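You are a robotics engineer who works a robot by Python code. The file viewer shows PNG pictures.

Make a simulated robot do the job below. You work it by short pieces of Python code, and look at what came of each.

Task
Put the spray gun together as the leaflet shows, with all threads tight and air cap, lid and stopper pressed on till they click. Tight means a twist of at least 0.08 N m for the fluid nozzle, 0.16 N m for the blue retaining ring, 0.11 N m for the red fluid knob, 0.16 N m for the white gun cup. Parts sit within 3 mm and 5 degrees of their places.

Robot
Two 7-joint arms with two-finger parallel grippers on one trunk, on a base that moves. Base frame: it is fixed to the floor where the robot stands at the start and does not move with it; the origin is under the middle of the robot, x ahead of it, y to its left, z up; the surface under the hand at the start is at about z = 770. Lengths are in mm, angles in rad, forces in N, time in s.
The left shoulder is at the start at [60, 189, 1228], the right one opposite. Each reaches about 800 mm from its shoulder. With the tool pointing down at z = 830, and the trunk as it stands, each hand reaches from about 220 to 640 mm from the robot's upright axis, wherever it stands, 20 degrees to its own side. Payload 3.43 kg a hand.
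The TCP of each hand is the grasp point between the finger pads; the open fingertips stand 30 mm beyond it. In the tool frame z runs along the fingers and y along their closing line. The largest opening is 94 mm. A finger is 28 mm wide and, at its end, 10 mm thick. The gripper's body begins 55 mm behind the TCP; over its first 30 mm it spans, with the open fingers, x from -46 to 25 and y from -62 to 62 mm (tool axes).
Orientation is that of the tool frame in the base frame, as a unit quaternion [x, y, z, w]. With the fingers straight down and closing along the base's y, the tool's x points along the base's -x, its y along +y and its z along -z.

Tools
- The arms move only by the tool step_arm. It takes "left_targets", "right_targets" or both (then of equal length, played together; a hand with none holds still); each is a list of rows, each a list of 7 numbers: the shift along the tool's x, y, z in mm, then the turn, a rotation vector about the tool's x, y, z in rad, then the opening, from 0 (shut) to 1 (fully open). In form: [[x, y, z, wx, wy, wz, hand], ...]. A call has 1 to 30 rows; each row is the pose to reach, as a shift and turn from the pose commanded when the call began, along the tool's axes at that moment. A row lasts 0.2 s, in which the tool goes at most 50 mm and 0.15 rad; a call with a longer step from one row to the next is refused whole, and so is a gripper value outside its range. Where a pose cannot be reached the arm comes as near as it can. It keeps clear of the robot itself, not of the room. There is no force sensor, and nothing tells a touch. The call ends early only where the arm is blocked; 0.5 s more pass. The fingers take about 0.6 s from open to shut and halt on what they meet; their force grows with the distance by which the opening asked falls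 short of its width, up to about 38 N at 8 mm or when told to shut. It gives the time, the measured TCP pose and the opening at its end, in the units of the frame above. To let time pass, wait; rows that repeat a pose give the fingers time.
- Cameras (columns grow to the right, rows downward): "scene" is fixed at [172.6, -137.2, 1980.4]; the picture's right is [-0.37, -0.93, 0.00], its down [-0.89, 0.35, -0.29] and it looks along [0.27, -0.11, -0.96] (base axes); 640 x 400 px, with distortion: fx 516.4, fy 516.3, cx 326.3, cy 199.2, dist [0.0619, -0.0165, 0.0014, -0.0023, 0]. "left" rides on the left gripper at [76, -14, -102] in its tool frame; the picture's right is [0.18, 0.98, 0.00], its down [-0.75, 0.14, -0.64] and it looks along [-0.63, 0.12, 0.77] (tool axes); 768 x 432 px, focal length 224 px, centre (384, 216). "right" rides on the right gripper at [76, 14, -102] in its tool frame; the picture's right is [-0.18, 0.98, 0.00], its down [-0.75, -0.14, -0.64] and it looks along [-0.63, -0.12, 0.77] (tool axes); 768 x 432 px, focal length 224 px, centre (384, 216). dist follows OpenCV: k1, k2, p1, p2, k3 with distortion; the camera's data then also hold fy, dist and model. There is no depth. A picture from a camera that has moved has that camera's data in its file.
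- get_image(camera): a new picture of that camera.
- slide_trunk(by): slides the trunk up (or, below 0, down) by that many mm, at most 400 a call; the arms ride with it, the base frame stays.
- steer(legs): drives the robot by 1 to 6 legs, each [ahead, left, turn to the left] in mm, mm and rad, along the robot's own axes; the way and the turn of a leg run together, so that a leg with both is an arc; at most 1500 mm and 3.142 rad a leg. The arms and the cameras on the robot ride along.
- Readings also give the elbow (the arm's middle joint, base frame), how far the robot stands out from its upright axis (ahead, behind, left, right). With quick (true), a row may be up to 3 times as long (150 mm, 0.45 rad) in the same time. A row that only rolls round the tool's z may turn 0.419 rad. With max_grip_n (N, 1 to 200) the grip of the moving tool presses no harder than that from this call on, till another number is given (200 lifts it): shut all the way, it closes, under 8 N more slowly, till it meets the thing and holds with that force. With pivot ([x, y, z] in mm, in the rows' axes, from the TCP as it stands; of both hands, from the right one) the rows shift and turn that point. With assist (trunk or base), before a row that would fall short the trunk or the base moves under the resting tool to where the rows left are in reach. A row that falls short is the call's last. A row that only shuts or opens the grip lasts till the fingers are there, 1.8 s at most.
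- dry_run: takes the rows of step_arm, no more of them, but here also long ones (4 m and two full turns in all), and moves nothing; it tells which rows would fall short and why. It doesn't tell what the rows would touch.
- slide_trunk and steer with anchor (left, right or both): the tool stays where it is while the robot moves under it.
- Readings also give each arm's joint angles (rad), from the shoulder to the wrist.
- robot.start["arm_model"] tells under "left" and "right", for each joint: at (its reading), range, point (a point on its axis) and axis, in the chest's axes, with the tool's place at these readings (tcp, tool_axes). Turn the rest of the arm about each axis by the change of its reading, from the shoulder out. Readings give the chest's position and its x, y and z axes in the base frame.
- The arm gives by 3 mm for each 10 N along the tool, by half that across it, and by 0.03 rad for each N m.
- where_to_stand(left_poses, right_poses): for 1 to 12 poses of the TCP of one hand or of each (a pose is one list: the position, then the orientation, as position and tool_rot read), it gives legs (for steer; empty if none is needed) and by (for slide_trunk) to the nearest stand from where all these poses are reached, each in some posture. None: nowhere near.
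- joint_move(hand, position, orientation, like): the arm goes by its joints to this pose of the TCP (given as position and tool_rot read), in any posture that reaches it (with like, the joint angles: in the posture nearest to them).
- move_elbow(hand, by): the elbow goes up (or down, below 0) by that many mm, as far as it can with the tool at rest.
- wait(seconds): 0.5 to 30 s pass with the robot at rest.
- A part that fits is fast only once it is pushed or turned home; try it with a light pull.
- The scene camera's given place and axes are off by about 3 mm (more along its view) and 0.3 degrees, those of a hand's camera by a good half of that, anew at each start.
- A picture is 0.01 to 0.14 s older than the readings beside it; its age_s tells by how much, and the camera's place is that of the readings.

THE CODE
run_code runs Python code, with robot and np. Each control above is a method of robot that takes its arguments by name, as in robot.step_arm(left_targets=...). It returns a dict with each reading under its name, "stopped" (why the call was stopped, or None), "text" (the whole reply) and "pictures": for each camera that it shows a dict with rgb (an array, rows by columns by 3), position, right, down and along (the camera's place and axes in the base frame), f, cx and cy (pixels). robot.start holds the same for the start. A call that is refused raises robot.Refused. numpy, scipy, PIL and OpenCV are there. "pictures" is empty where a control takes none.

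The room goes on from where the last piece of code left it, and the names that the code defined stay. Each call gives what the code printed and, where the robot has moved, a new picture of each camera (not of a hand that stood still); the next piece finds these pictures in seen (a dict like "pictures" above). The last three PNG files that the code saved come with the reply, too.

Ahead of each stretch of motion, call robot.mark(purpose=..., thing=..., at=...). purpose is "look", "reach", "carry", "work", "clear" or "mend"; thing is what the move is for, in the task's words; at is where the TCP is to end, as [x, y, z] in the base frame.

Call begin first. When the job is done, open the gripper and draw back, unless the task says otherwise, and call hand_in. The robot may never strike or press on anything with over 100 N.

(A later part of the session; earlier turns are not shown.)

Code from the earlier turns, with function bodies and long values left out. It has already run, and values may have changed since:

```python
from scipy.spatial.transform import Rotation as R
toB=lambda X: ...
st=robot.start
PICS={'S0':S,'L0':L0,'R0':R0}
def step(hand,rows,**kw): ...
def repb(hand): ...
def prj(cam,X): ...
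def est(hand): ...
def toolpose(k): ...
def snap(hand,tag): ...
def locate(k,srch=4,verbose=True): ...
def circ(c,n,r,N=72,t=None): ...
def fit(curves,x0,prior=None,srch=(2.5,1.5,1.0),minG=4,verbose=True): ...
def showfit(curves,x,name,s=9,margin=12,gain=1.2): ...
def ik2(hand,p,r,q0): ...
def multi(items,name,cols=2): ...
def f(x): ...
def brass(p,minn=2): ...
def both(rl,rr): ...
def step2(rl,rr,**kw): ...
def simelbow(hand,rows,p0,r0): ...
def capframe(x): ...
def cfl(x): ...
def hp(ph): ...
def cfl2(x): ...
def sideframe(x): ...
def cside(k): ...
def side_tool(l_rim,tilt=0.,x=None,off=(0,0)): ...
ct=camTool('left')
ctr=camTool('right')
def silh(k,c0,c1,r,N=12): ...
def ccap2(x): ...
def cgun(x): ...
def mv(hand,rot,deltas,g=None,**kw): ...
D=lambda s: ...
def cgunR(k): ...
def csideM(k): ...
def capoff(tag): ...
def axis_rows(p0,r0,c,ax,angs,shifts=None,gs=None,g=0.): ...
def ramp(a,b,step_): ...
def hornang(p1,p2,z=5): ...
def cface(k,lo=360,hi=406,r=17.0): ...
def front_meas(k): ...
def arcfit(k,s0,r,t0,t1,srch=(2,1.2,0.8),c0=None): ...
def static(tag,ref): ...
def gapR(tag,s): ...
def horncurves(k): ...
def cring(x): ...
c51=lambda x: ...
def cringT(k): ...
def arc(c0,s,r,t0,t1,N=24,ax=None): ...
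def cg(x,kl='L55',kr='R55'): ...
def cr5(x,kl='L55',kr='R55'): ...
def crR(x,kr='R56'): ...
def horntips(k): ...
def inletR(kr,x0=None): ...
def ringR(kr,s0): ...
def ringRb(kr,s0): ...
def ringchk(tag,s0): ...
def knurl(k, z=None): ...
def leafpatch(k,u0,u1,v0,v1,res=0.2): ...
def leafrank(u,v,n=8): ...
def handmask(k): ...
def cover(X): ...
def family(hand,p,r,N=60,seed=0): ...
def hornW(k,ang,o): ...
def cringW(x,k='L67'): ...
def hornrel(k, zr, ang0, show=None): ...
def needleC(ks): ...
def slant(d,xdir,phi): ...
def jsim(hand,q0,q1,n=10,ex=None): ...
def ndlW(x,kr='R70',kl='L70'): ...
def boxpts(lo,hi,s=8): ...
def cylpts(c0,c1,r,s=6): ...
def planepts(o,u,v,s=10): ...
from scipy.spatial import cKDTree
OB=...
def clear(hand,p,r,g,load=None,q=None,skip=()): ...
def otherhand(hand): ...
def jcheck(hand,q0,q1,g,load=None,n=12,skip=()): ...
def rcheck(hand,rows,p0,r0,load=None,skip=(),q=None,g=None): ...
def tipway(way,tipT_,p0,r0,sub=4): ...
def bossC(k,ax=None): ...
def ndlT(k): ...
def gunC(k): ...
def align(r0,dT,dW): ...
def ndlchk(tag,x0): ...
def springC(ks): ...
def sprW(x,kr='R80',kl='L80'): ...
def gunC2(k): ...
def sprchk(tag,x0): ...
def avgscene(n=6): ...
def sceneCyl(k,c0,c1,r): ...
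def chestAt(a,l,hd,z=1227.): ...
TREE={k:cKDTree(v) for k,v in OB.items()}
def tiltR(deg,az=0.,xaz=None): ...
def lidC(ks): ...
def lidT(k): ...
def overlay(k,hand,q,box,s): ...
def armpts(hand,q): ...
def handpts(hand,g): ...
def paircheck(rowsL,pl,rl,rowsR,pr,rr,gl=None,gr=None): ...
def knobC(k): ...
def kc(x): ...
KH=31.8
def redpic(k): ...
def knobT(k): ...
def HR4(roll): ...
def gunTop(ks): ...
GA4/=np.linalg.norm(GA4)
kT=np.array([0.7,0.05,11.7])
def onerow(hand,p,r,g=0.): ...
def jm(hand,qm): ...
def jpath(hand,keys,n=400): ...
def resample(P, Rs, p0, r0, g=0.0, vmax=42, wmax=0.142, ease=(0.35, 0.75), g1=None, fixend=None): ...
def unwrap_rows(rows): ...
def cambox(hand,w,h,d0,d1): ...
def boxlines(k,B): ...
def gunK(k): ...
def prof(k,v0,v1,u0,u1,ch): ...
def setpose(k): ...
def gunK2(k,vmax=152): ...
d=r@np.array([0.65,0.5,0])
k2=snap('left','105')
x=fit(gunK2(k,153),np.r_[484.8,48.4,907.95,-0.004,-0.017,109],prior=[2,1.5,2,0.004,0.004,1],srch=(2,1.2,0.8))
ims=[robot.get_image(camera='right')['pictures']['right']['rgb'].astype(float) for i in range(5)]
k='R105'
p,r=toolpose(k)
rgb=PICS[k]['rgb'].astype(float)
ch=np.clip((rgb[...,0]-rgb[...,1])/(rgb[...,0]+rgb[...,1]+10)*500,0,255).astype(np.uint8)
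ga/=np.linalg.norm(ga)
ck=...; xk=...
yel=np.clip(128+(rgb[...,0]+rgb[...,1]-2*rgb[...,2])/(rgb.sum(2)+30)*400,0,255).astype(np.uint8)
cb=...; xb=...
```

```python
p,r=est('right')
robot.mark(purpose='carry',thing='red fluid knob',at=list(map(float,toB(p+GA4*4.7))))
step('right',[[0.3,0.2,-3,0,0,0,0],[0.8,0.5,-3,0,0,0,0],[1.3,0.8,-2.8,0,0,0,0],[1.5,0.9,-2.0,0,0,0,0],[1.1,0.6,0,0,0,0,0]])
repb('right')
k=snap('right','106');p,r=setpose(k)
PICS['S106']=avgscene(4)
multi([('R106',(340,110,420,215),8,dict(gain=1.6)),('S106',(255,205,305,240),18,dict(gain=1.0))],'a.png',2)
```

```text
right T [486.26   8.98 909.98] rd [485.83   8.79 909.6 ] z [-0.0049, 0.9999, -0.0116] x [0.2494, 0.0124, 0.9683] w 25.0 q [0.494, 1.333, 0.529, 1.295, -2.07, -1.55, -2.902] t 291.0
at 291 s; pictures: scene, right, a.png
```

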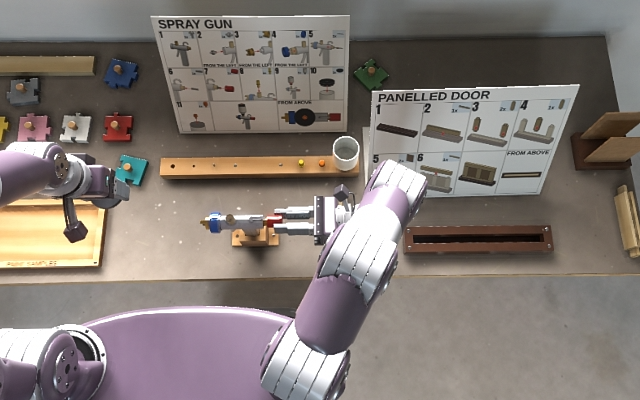

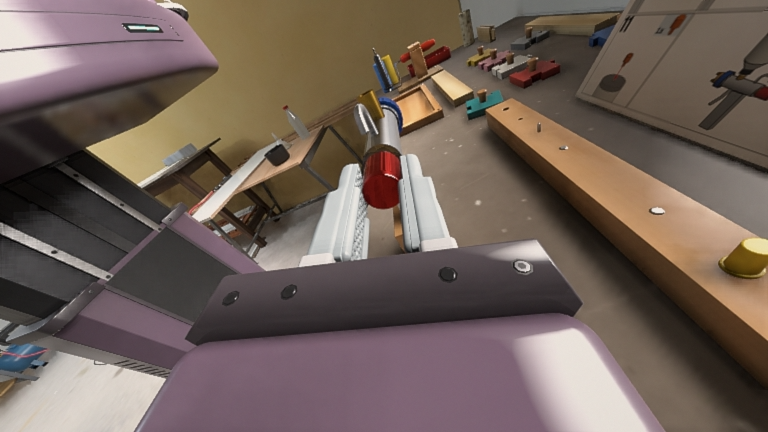

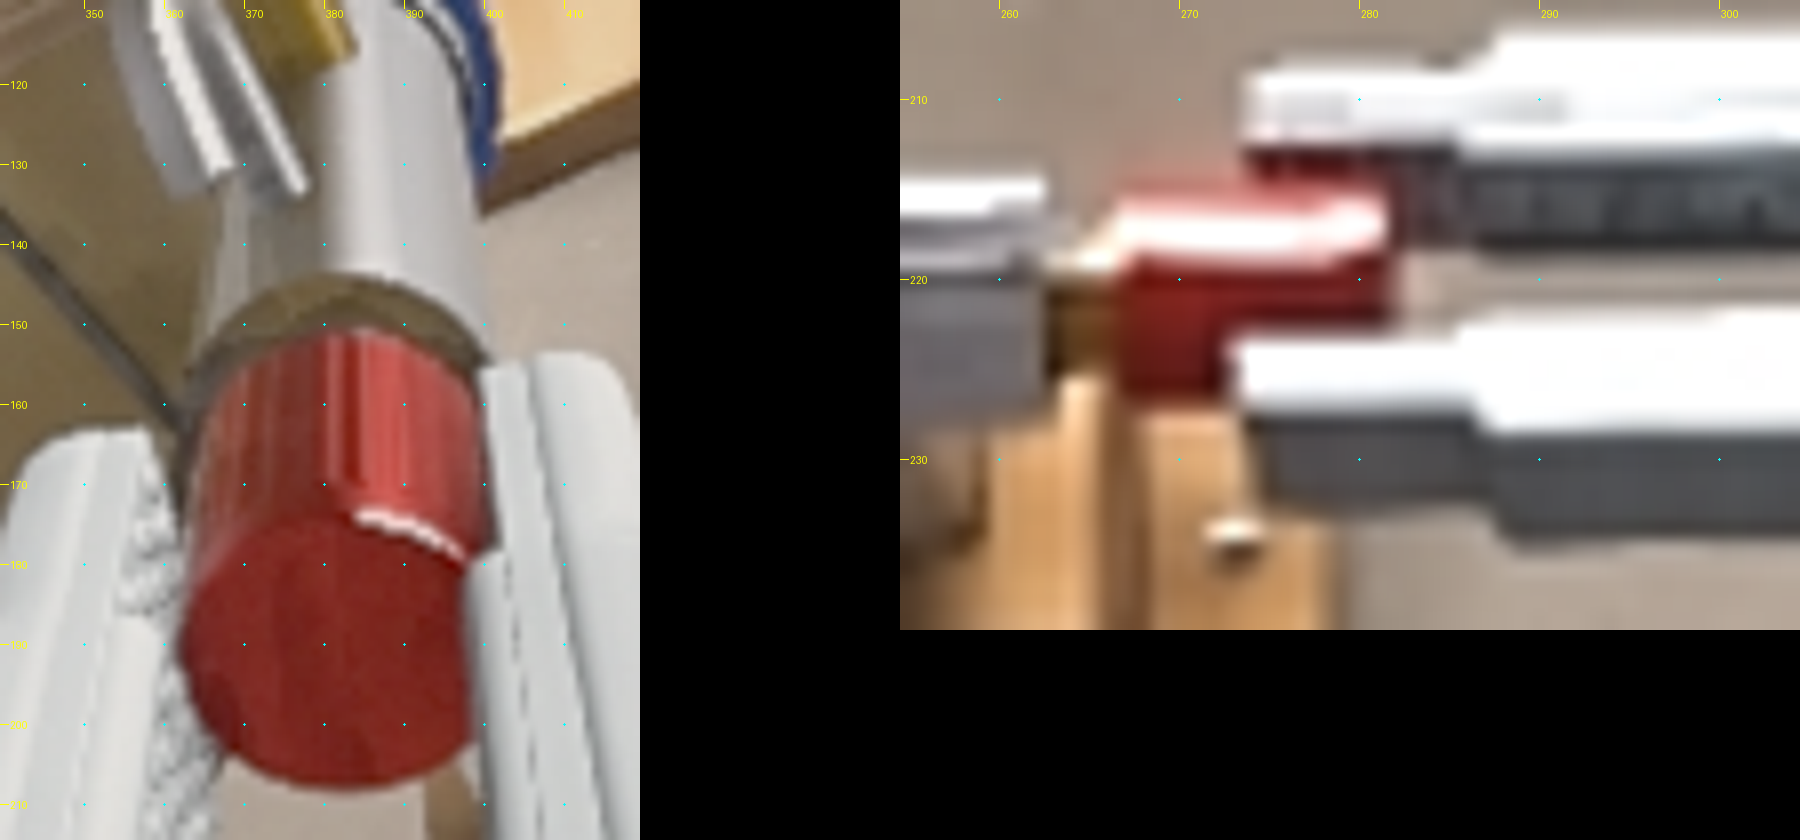

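```python
def avgpic(hand,tag,n=4):
    k=snap(hand,tag);ims=[PICS[k]['rgb'].astype(float)]+[robot.get_image(camera=hand)['pictures'][hand]['rgb'].astype(float) for i in range(n-1)]
    PICS[k]['rgb']=np.mean(ims,0).round().astype(np.uint8);return k
def yelpic(k):
    rgb=PICS[k]['rgb'].astype(float)
    yel=np.clip(128+(rgb[...,0]+rgb[...,1]-2*rgb[...,2])/(rgb.sum(2)+30)*400,0,255).astype(np.uint8)
    PICS[k+'y']=dict(PICS[k],rgb=np.dstack([yel]*3))
k=avgpic('right','106');p,r=setpose(k);yelpic(k);redpic(k)
ga=r.T@np.array([-0.004,1,-0.017]);ga/=np.linalg.norm(ga)
z0=43.9-4.8
def cb(x):
    o=np.array([x[0],x[1],z0]);a=ga
    Xb=circ(o+a*13.9,a,x[2],90);ub,vb=prj(ctr,Xb).T
    s=silh(ctr,o+a*14,o+a*60,x[2],24);s=sorted(s,key=lambda X:prj(ctr,X)[0,0])
    return [(k+'y',ctr,s[0]),(k+'y',ctr,Xb,(vb<160)&(ub<368)),(k,ctr,Xb,(vb<153)&(ub>381))]
xb=fit(cb,[0,0,15],prior=[2,2,0.1],srch=(1.5,1.0,0.7))
xk=fit(knobT(k),np.r_[kT,0,0],prior=[1,0.5,0.1,0.01,0.01],srch=(2,1.2,0.8))
showfit(cb,xb,'a.png',s=12)
print('gun in T',p+r@np.r_[xb[:2],z0])
```

```text
fit [-1.03 -0.29 14.97] n [24, 7, 16] rms px 0.22 sd [0.14 0.06 0.08]
fit [-0.36 -0.39 13.27 -0.02  0.  ] n [23, 25, 25] rms px 0.59 sd [0.16 0.07 0.26 0.   0.  ]
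gun in T [485.29  47.97 908.4 ]
at 291 s; pictures: a.png
```

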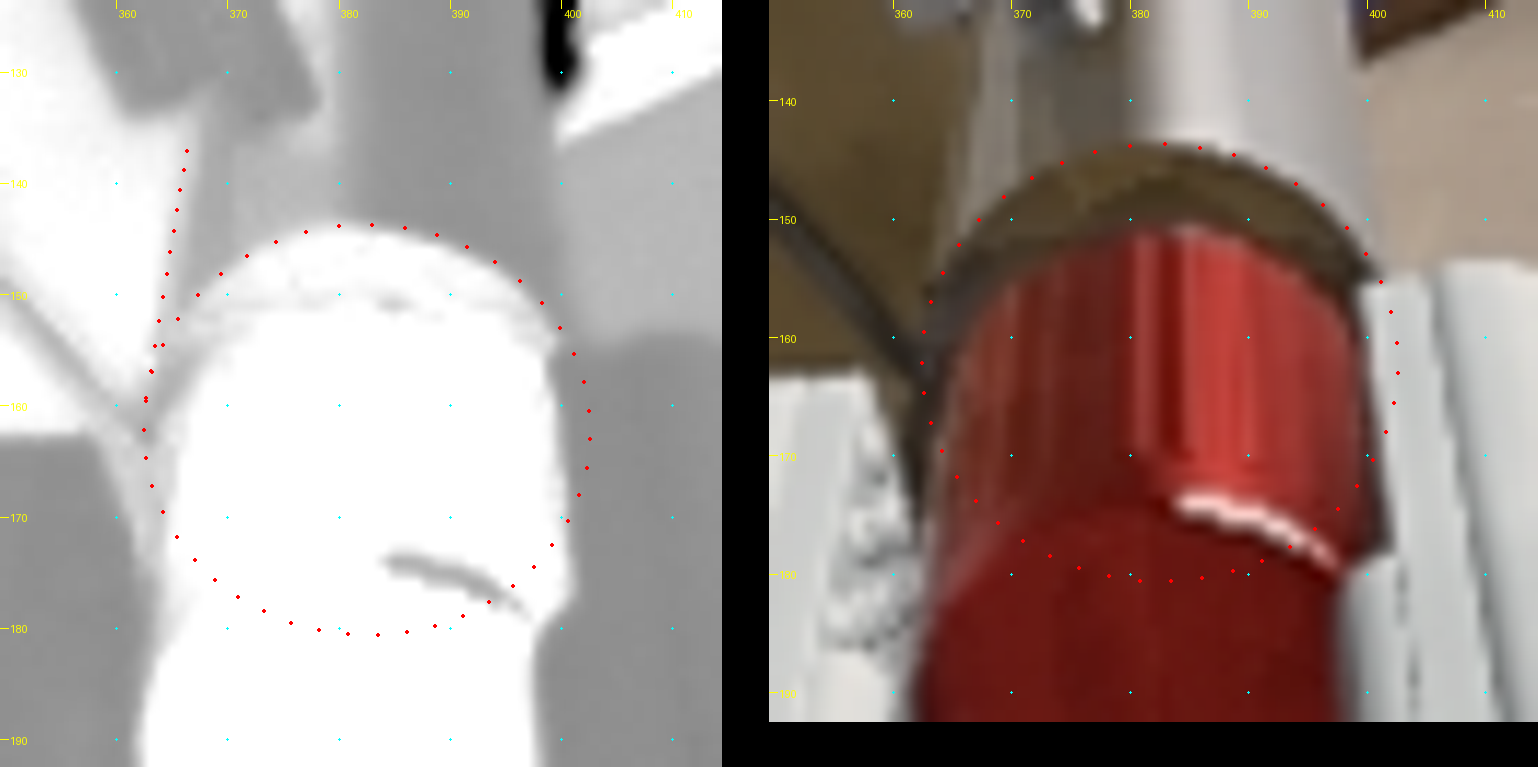

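```python
robot.mark(purpose='carry',thing='red fluid knob',at=list(map(float,toB(p+GA4*5))))
step('right',[[-0.5,-0.2,2,0,0,0,0],[-0.7,-0.3,4.5,0,0,0,0],[-0.7,-0.3,6.5,0,0,0,0]])
repb('right')
k=avgpic('right','107');p,r=setpose(k)
PICS['S107']=avgscene(4)
multi([('R107',(340,110,420,215),8,dict(gain=1.6)),('S107',(255,205,305,240),18,dict(gain=1.0))],'a.png',2)
```

```text
right T [485.4   10.27 908.41] rd [486.14   9.66 909.5 ] z [-0.0051, 0.9999, -0.0105] x [0.247, 0.0114, 0.9689] w 25.0 q [0.485, 1.335, 0.531, 1.293, -2.065, -1.55, -2.906] t 291.9
at 292 s; pictures: scene, a.png
```

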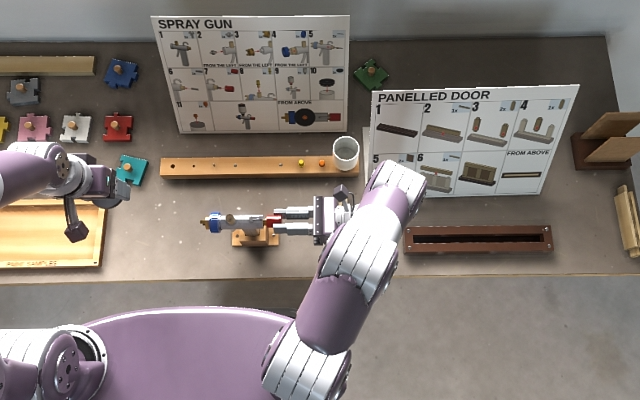

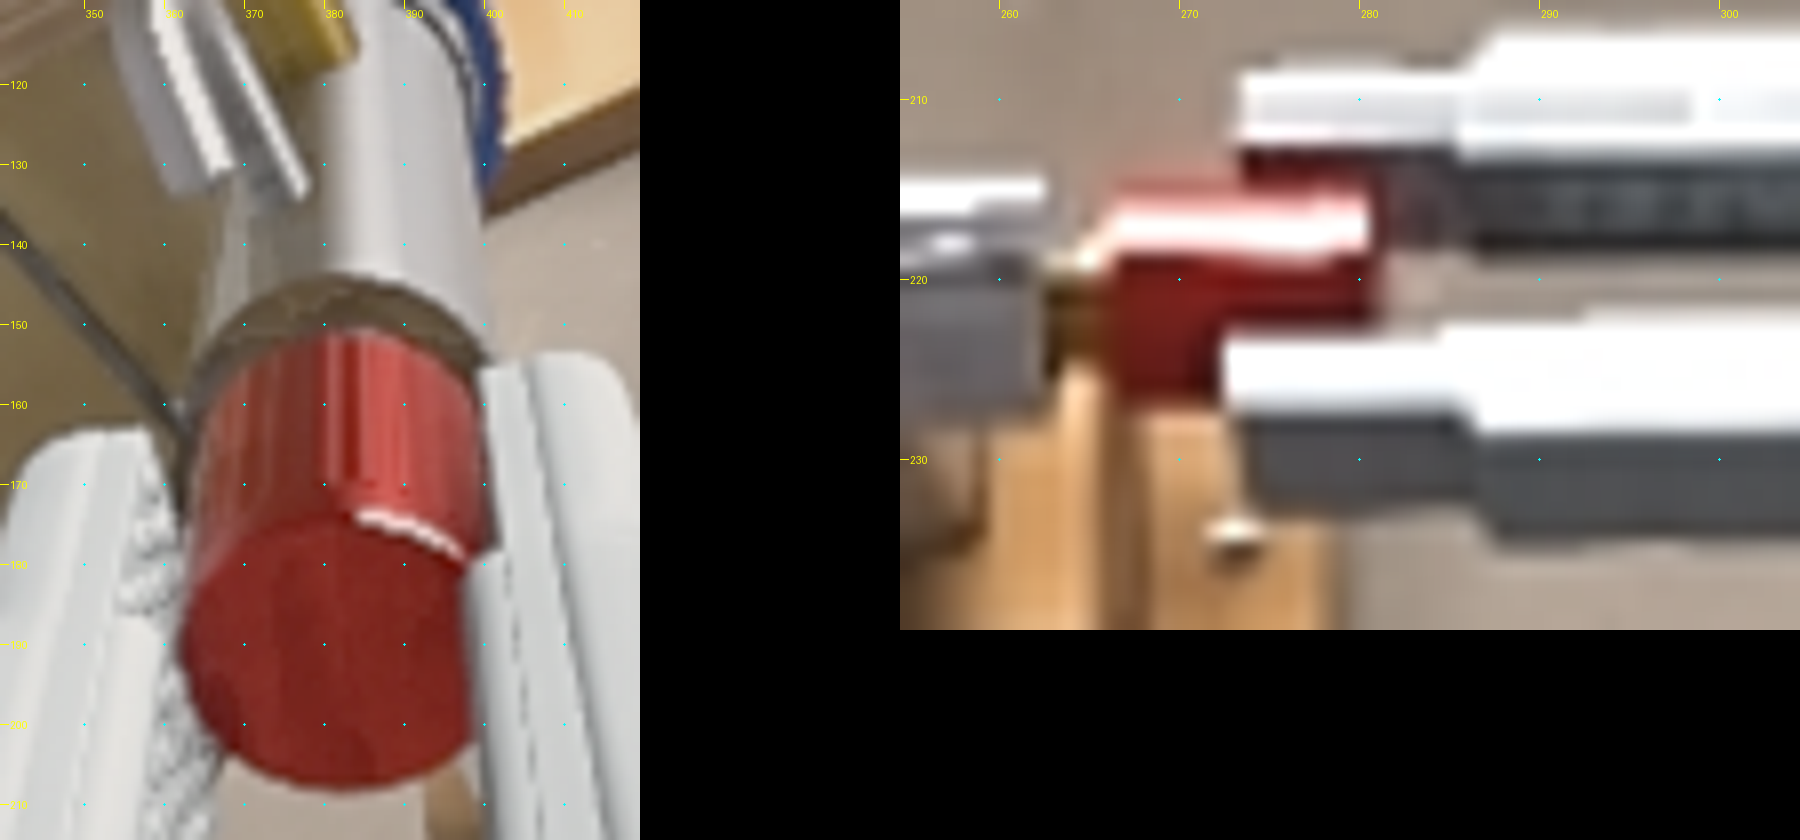

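```python
multi([('L103',(145,160,230,205),14,dict(gain=1.6,grid=False)),('S107',(275,100,345,130),16,dict(gain=1.4,grid=False))],'a.png',1)
```

```text
at 292 s; pictures: a.png
```

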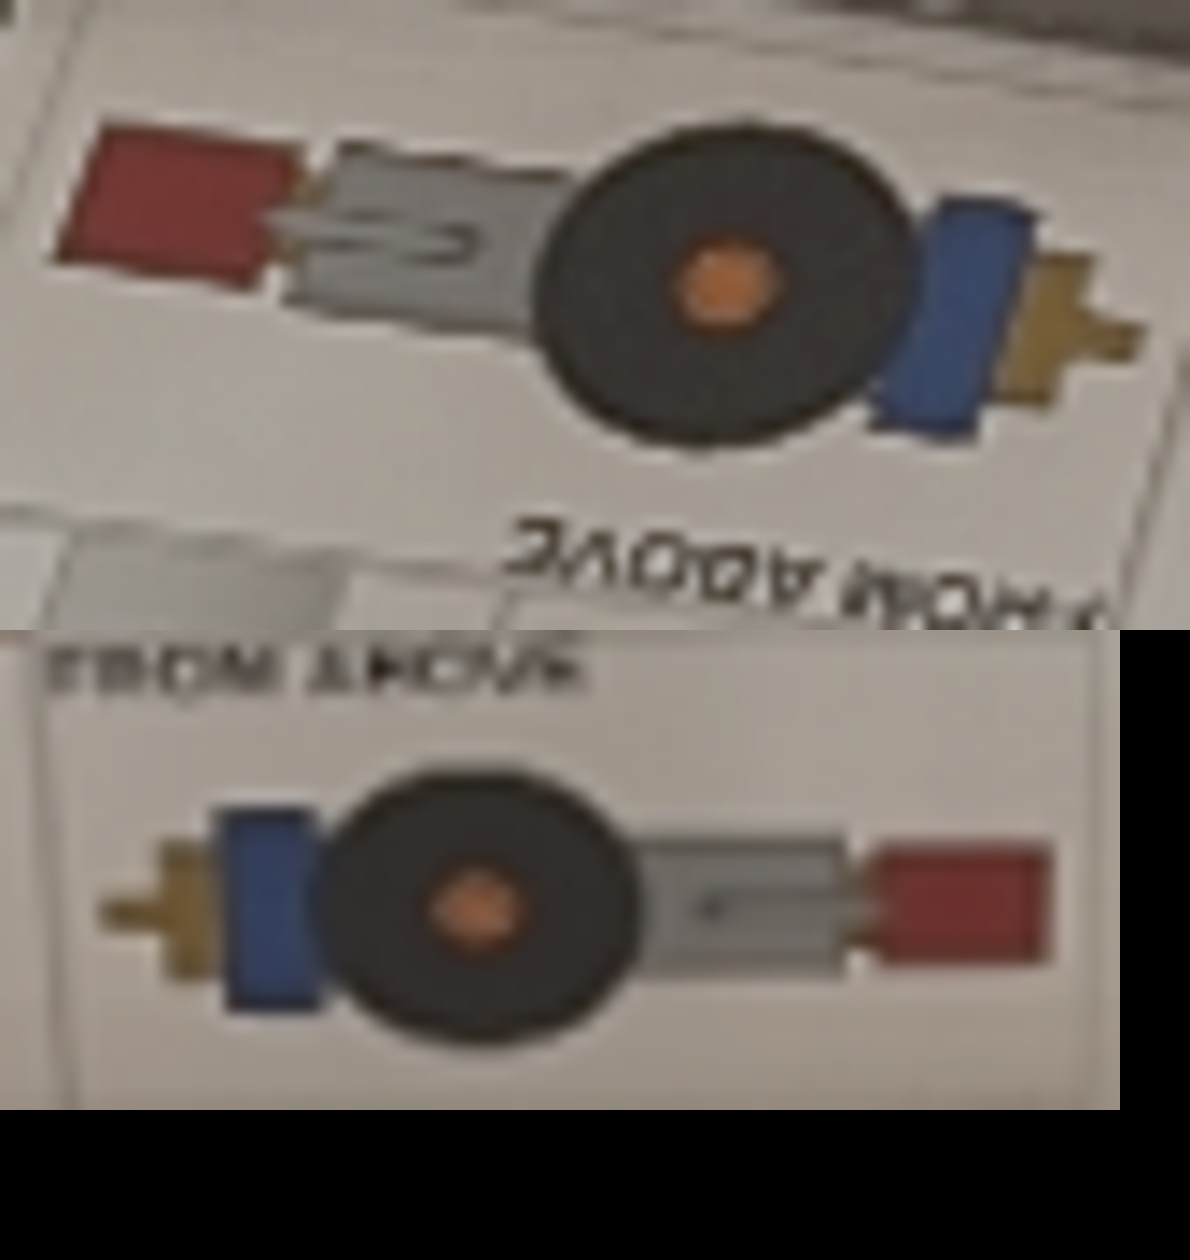

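```python
OB['stile']=boxpts([430,-122.5,771],[600,-103.5,815.5],3);TREE['stile']=cKDTree(OB['stile'])
otherhand('left')
p,r=est('right');q=np.array(st['right_joint angles'])
for L,rolls in ((0,[0,1,1.5,1.7,1.8,1.9,2.0,2.1,2.2]),(13,np.arange(0,5.9,0.35))):
    print('advance',L)
    for a in rolls:
        rr_=r@R.from_rotvec([0,0,a]).as_matrix();pp=p+r[:,2]*L
        q,e1,e2=ik2('right',pp,rr_,q if a else np.array(st['right_joint angles']))
        print(round(a,2),round(q[6],2),clear('right',pp,rr_,0.36,None,q,skip=('boss',)))
```

```text
advance 0
0 -2.9 [(25, 'gun'), (46, 'stile'), (56, 'stand')]
1 -1.9 [(23, 'gun'), (33, 'cup'), (33, 'stile')]
1.5 -1.4 [(23, 'gun'), (35, 'stile'), (38, 'cup')]
1.7 -1.2 [(23, 'gun'), (25, 'stile'), (43, 'cup')]
1.8 -1.1 [(17, 'stile'), (23, 'gun'), (46, 'cup')]
1.9 -1.0 [(10, 'stile'), (23, 'gun'), (47, 'stand')]
2.0 -0.9 [(4, 'stile'), (23, 'gun'), (47, 'stand')]
2.1 -0.8 [(2, 'stile'), (23, 'gun'), (42, 'table')]
2.2 -0.7 [(1, 'stile'), (23, 'gun'), (38, 'table')]
advance 13
0.0 -2.92 [(12, 'gun'), (51, 'stile'), (55, 'stand')]
0.35 -2.57 [(10, 'gun'), (42, 'stile'), (47, 'stand')]
0.7 -2.22 [(10, 'gun'), (35, 'stile'), (43, 'stand')]
1.05 -1.87 [(10, 'gun'), (33, 'cup'), (35, 'stile')]
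1.4 -1.52 [(10, 'gun'), (38, 'cup'), (38, 'stile')]
1.75 -1.17 [(10, 'gun'), (21, 'stile'), (43, 'stand')]
2.1 -0.82 [(2, 'stile'), (10, 'gun'), (42, 'table')]
2.45 -0.47 [(1, 'stile'), (12, 'gun'), (31, 'table')]
2.8 -0.12 [(1, 'stile'), (12, 'gun'), (34, 'table')]
3.15 0.22 [(1, 'stile'), (12, 'gun'), (38, 'table')]
3.5 0.57 [(8, 'stile'), (10, 'gun'), (47, 'stand')]
3.85 0.92 [(10, 'gun'), (35, 'stile'), (43, 'stand')]
4.2 1.27 [(10, 'gun'), (35, 'stile'), (43, 'stand')]
4.55 1.62 [(10, 'gun'), (38, 'stile'), (45, 'stand')]
4.9 1.97 [(10, 'gun'), (34, 'stile'), (43, 'stand')]
5.25 2.32 [(10, 'gun'), (37, 'stile'), (45, 'stand')]
5.6 2.67 [(12, 'gun'), (48, 'stile'), (51, 'stand')]
at 292 s; pictures: none, as the robot has not moved
```

```python
o,C,_=ctr
def campts(o,C,h=11.5,f=1.0,b=-23.):
    return boxpts([-h,-h,b],[h,h,f],2.5)@C.T+o
CP=campts(o,C)
print(CP.min(0),CP.max(0),np.hypot(CP[:,0],CP[:,1]).max())
def cube(o,C,h=11.5,f=1.0,b=-23.):
    V=np.array([[x,y,z] for x in(-h,h) for y in(-h,h) for z in (b,f)]);E=[(i,j) for i in range(8) for j in range(i) if (V[i]!=V[j]).sum()==1]
    return np.vstack([V[i]+np.linspace(0,1,8)[:,None]*(V[j]-V[i]) for i,j in E])@C.T+o
p2,r2=toolpose('R102');X=cube(o,C)@r2.T+p2
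pl3,rl3=toolpose('L105');XL=cube(ct[0],ct[1])@rl3.T+pl3
multi([('S102',(350,145,390,190),18,dict(gain=1.3,pts=prj('S102',X))),('S107',(55,210,100,255),18,dict(gain=1.3,pts=prj('S107',XL)))],'a.png',2)
Xs=np.array([[a,l,815.5] for a in np.arange(449,581,10) for l in(-103.5,-122.5)])
multi([('S95' if 'S95' in PICS else 'S90',(320,170,380,270),8,dict(gain=1.0,pts=prj('S102',Xs))),('S102',(320,170,380,270),8,dict(gain=1.0,pts=prj('S102',Xs)))],'b.png',2)
p,r=est('right')
for L in (0,10,13,14):
    out=[]
    for a in np.arange(1.6,3.9,0.15):
        rr_=r@R.from_rotvec([0,0,a]).as_matrix();out.append(round(TREE['stile'].query(CP@rr_.T+p+r[:,2]*L)[0].min()))
    print(L,out)
print(np.arange(1.6,3.9,0.15))
```

```text
[  63.84    1.64 -125.18] [100.59  30.37 -91.98] 100.9946286484512
0 [39, 27, 17, 8, 3, 1, 0, 0, 1, 1, 1, 4, 11, 23, 38, 52]
10 [41, 30, 21, 14, 10, 7, 5, 5, 5, 6, 7, 11, 16, 26, 39, 52]
13 [42, 31, 22, 16, 12, 9, 8, 8, 8, 8, 10, 13, 18, 27, 39, 52]
14 [42, 31, 23, 17, 13, 10, 8, 8, 8, 9, 10, 14, 19, 27, 39, 52]
[1.6  1.75 1.9  2.05 2.2  2.35 2.5  2.65 2.8  2.95 3.1  3.25 3.4  3.55 3.7  3.85]
at 292 s; pictures: a.png, b.png
```

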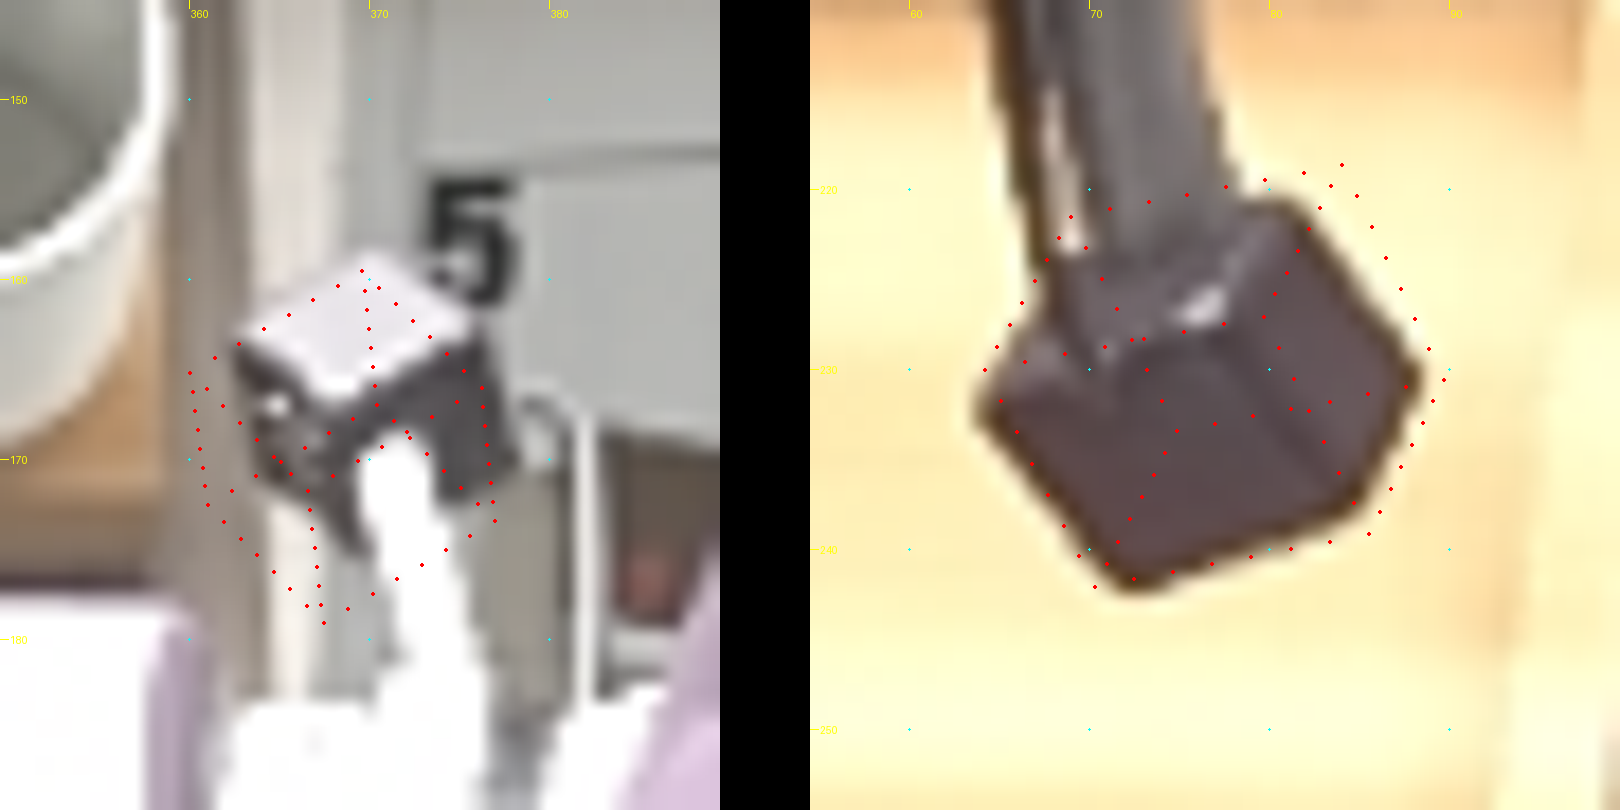

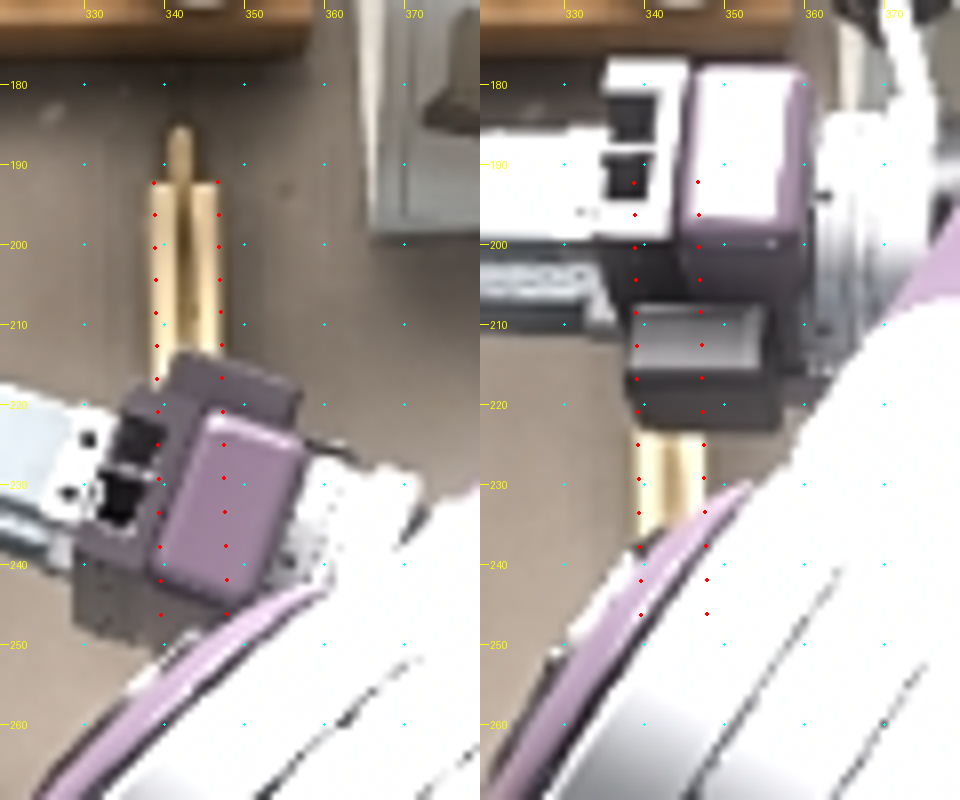

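```python
p,r=est('right')
robot.mark(purpose='work',thing='red fluid knob',at=list(map(float,toB(p))))
s=np.array([0.12,0.36,0.66,0.96,1.26,1.56,1.78,1.9])
step('right',[[0,0,-2.0,0,0,float(a),0] for a in s])
repb('right')
k=avgpic('right','108');p,r=setpose(k);PICS['S108']=avgscene(4)
step('right',[[0,0,-3,0,0,0,0],[0,0,-5.5,0,0,0,0]])
repb('right')
k=avgpic('right','109');p,r=setpose(k);PICS['S109']=avgscene(4)
multi([('R108',(340,110,420,215),5,dict(gain=1.6)),('S108',(255,205,305,240),15,dict(gain=1.0)),('R109',(340,110,420,215),5,dict(gain=1.6)),('S109',(255,205,305,240),15,dict(gain=1.0))],'a.png',2)
```

```text
right T [485.93  10.58 907.36] rd [486.44   9.99 909.  ] z [-0.0035, 0.9999, -0.0141] x [0.8368, -0.0048, -0.5475] w 25.0 q [0.487, 1.403, 0.379, 1.407, -2.063, -1.532, -1.035] t 293.9
right T [485.     9.69 907.79] rd [486.04   9.09 908.3 ] z [-0.0043, 0.9999, -0.0132] x [0.8354, -0.0037, -0.5496] w 24.3 q [0.494, 1.407, 0.379, 1.403, -2.07, -1.536, -1.031] t 294.5
at 295 s; pictures: scene, right, a.png
```

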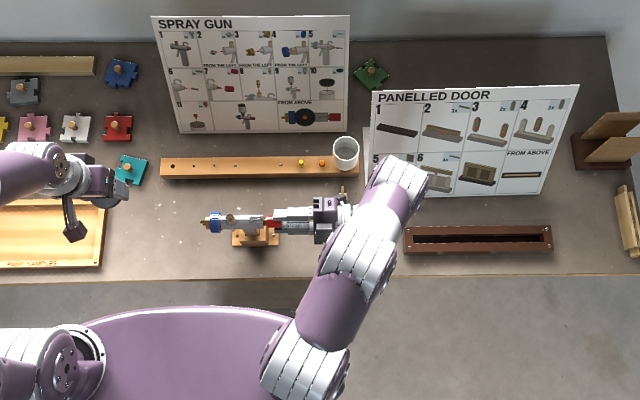

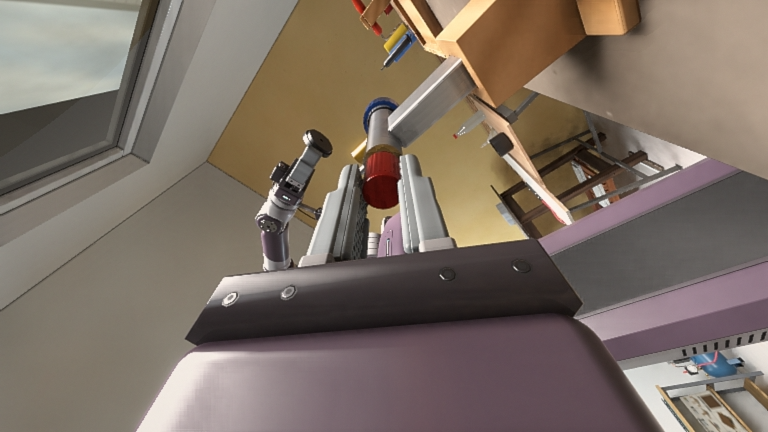

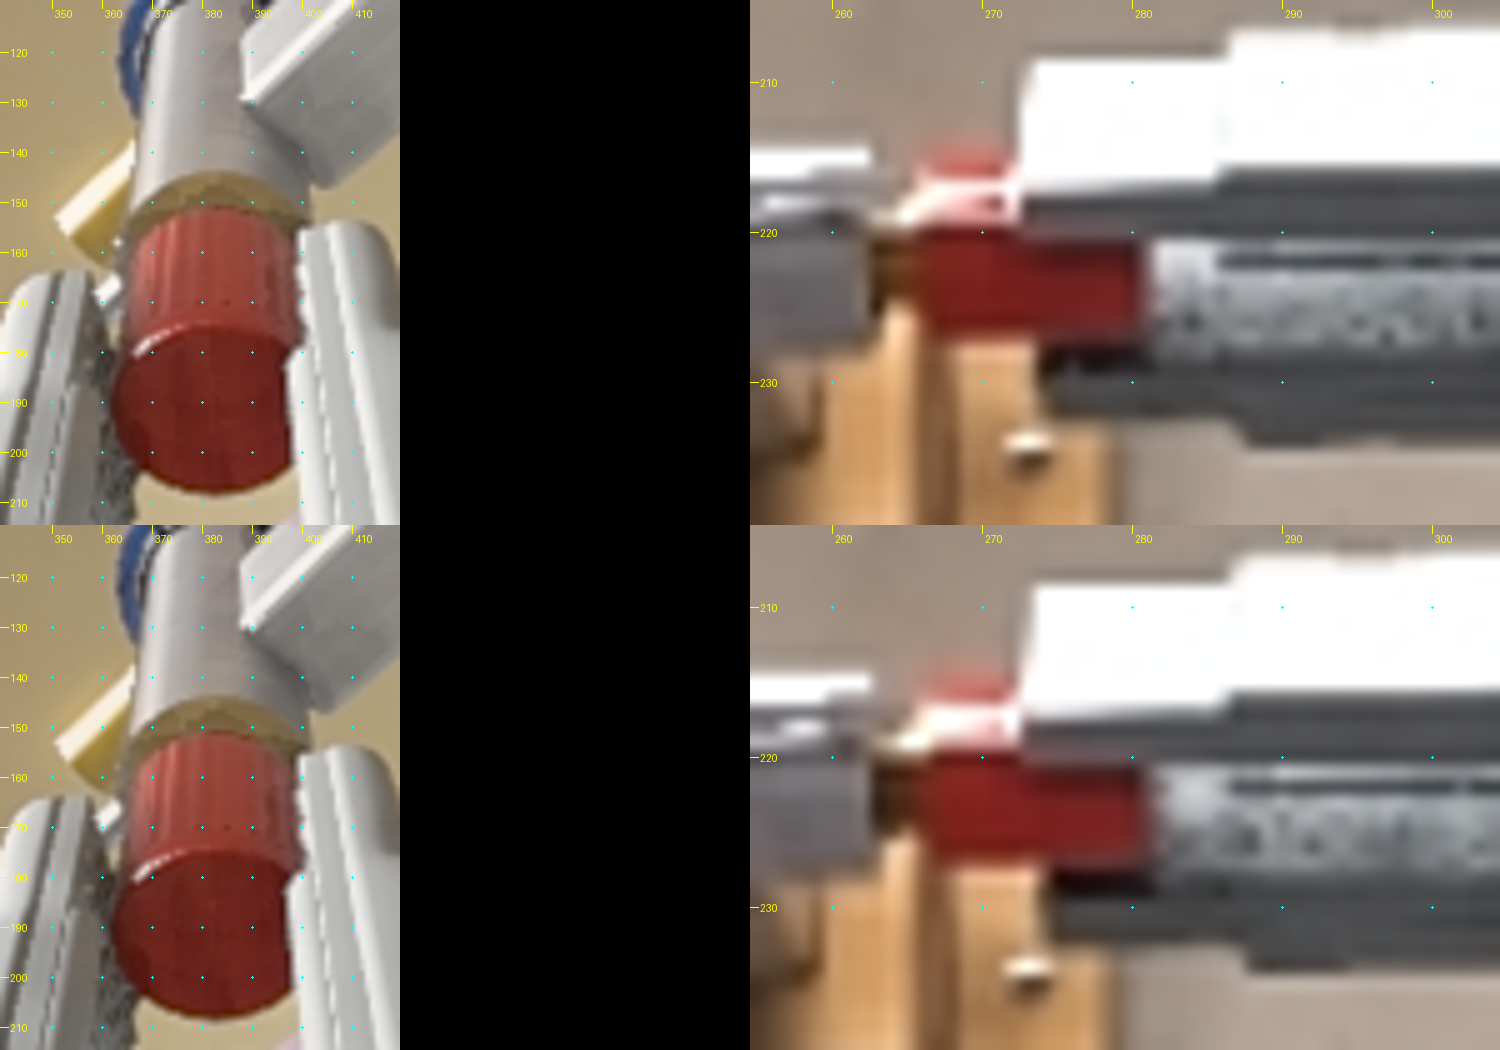

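```python
step('right',[[0,0,-2.5,0,0,0,0]])
repb('right')
k=avgpic('right','110');p,r=setpose(k);PICS['S110']=avgscene(4)
multi([('R109',(355,125,410,180),9,dict(gain=1.3)),('S109',(255,205,305,240),15,dict(gain=1.0)),('R110',(355,125,410,180),9,dict(gain=1.3)),('S110',(255,205,305,240),15,dict(gain=1.0))],'a.png',2)
```

```text
right T [486.06   8.01 907.63] rd [485.14   7.78 908.  ] z [-0.0047, 0.9999, -0.0108] x [0.8346, -0.002, -0.5509] w 25.0 q [0.497, 1.412, 0.375, 1.396, -2.075, -1.539, -1.026] t 295.0
at 295 s; pictures: scene, a.png
```

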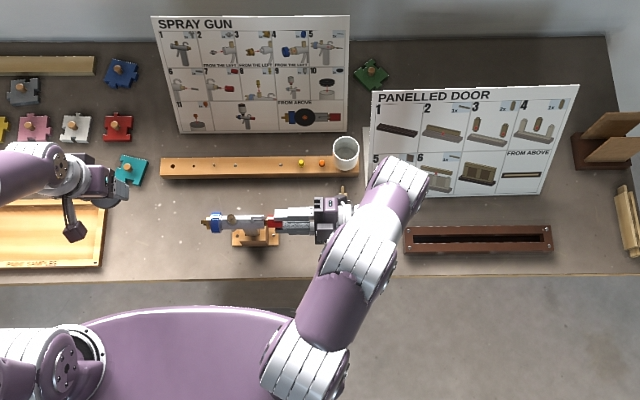

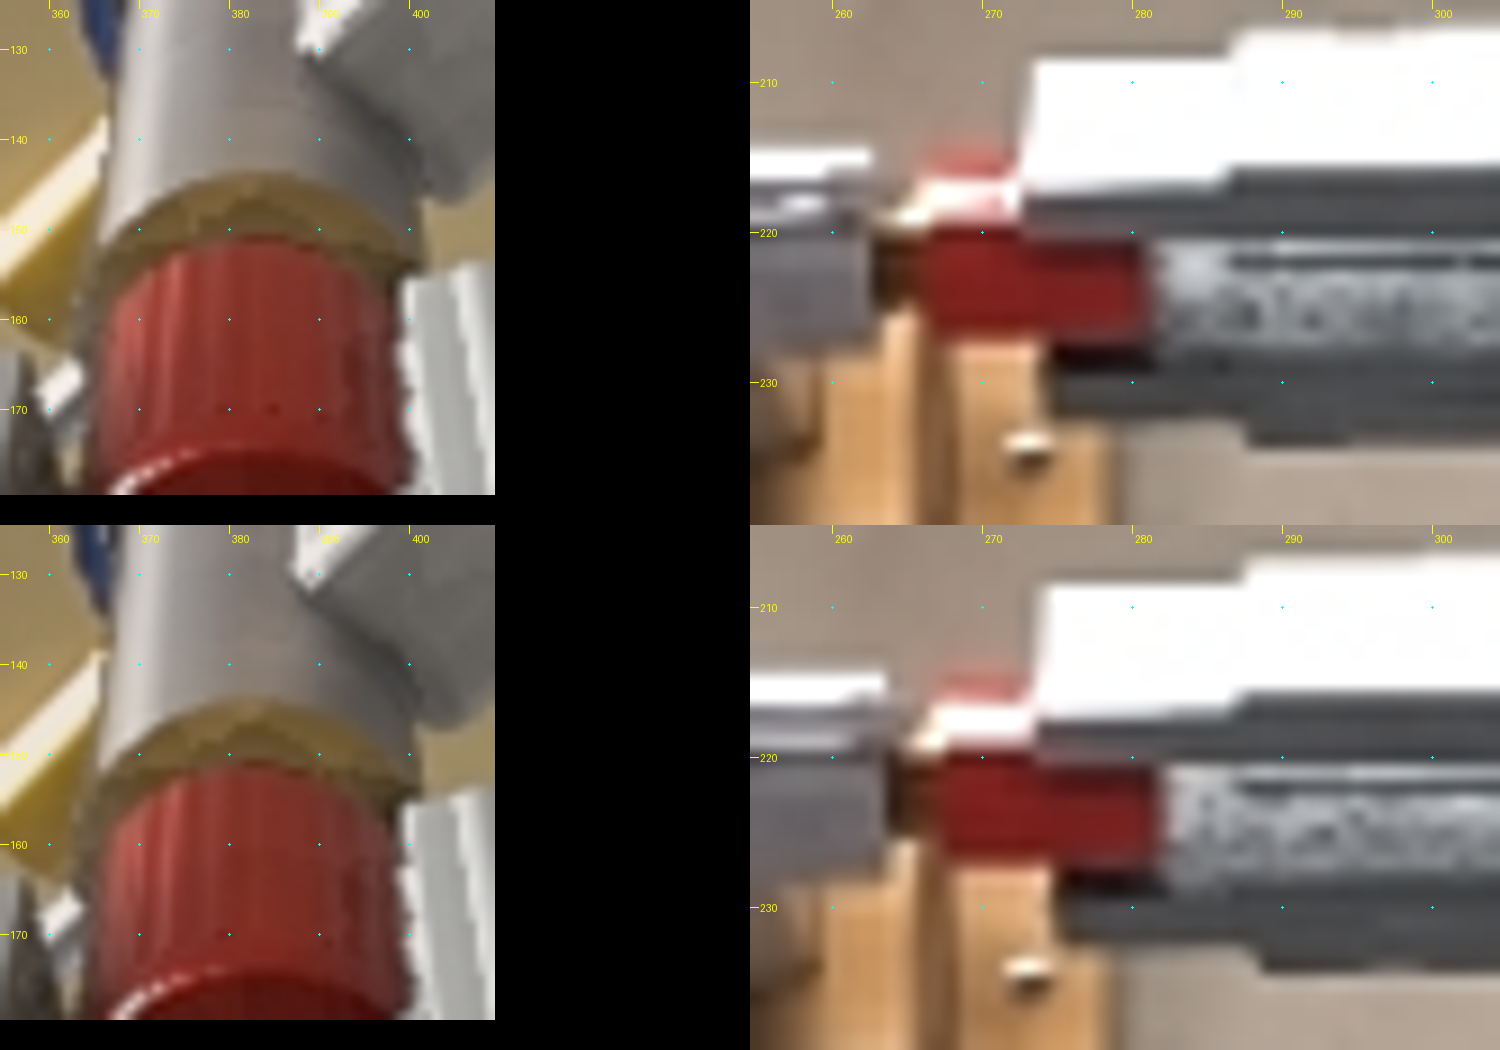

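```python
p,r=est('right')
robot.mark(purpose='work',thing='red fluid knob',at=list(map(float,toB(p+GA4*16))))
step('right',[[0,0,4.5,0,0,0,0],[0,0,4.5,0,0,0,0.36],[0,0,12,0,0,0,0.36],[0,0,18.7,0,0,0,0.36]])
repb('right')
k=avgpic('right','111');p,r=setpose(k);PICS['S111']=avgscene(6)
k2=snap('left','111');locate(k2)
multi([('R111',(330,115,430,230),6,dict(gain=1.3)),('S111',(240,185,360,245),9,dict(gain=1.0))],'a.png',2)
out=[]
for a in np.arange(0,2.1,0.15):
    rr_=r@R.from_rotvec([0,0,a]).as_matrix();out.append(round(TREE['stile'].query(campts(ctr[0],ctr[1],11.5,-3,-25)@rr_.T+p)[0].min()))
print(out)
```

```text
right T [485.83  22.77 908.17] rd [487.06  24.35 909.5 ] z [-0.002, 0.9999, -0.0138] x [0.837, -0.0059, -0.5472] w 33.6 q [0.452, 1.396, 0.393, 1.417, -2.028, -1.529, -1.051] t 296.3
L111 n 21 ok 20 med 0.12 cor [-0.03  0.73 -0.17] [ 0.35  0.17 -0.08] tool [ 500.01  332.66 1087.18] [0.1345, -0.0035, -0.9909]
[21, 15, 10, 8, 6, 6, 6, 7, 8, 12, 17, 26, 39, 52, 65]
at 296 s; pictures: scene, right
```

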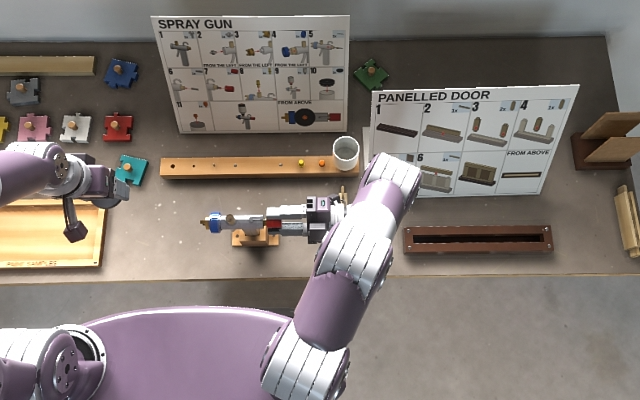

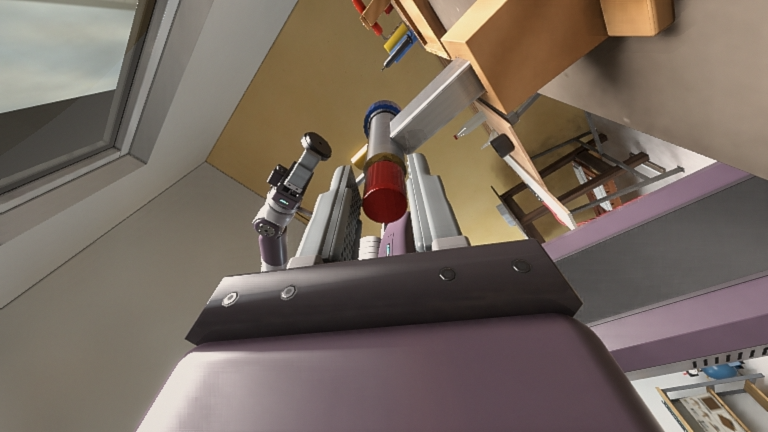

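```python
k='R111';p,r=toolpose(k)
xk=fit(knobT(k),np.r_[0.5,1.5,-2.0,0,0],prior=[2,2,0.7,0.006,0.006],srch=(3,2,1.2,0.8))
showfit(knobT(k),xk,'b.png',s=8)
Rm=R.from_rotvec([xk[3],xk[4],0]).as_matrix();print('open end',xk[:3]+Rm@[0,0,KH],'in T',p+r@xk[:3],p+r@(xk[:3]+Rm@[0,0,KH]))
multi([('R111',(330,115,430,230),6,dict(gain=1.3)),('S111',(245,185,345,245),9,dict(gain=1.0))],'a.png',2)
multi([('L111',(0,0,140,50),9,dict(gain=1.3))],'c.png',1)
```

```text
fit [-1.55  1.2   1.01  0.01  0.01] n [23, 27, 25] rms px 0.24 sd [0.14 0.06 0.2  0.   0.  ]
open end [-1.24  1.03 32.81] in T [484.49  24.57 908.67] [484.77  56.36 908.21]
at 296 s; pictures: b.png, a.png, c.png
```

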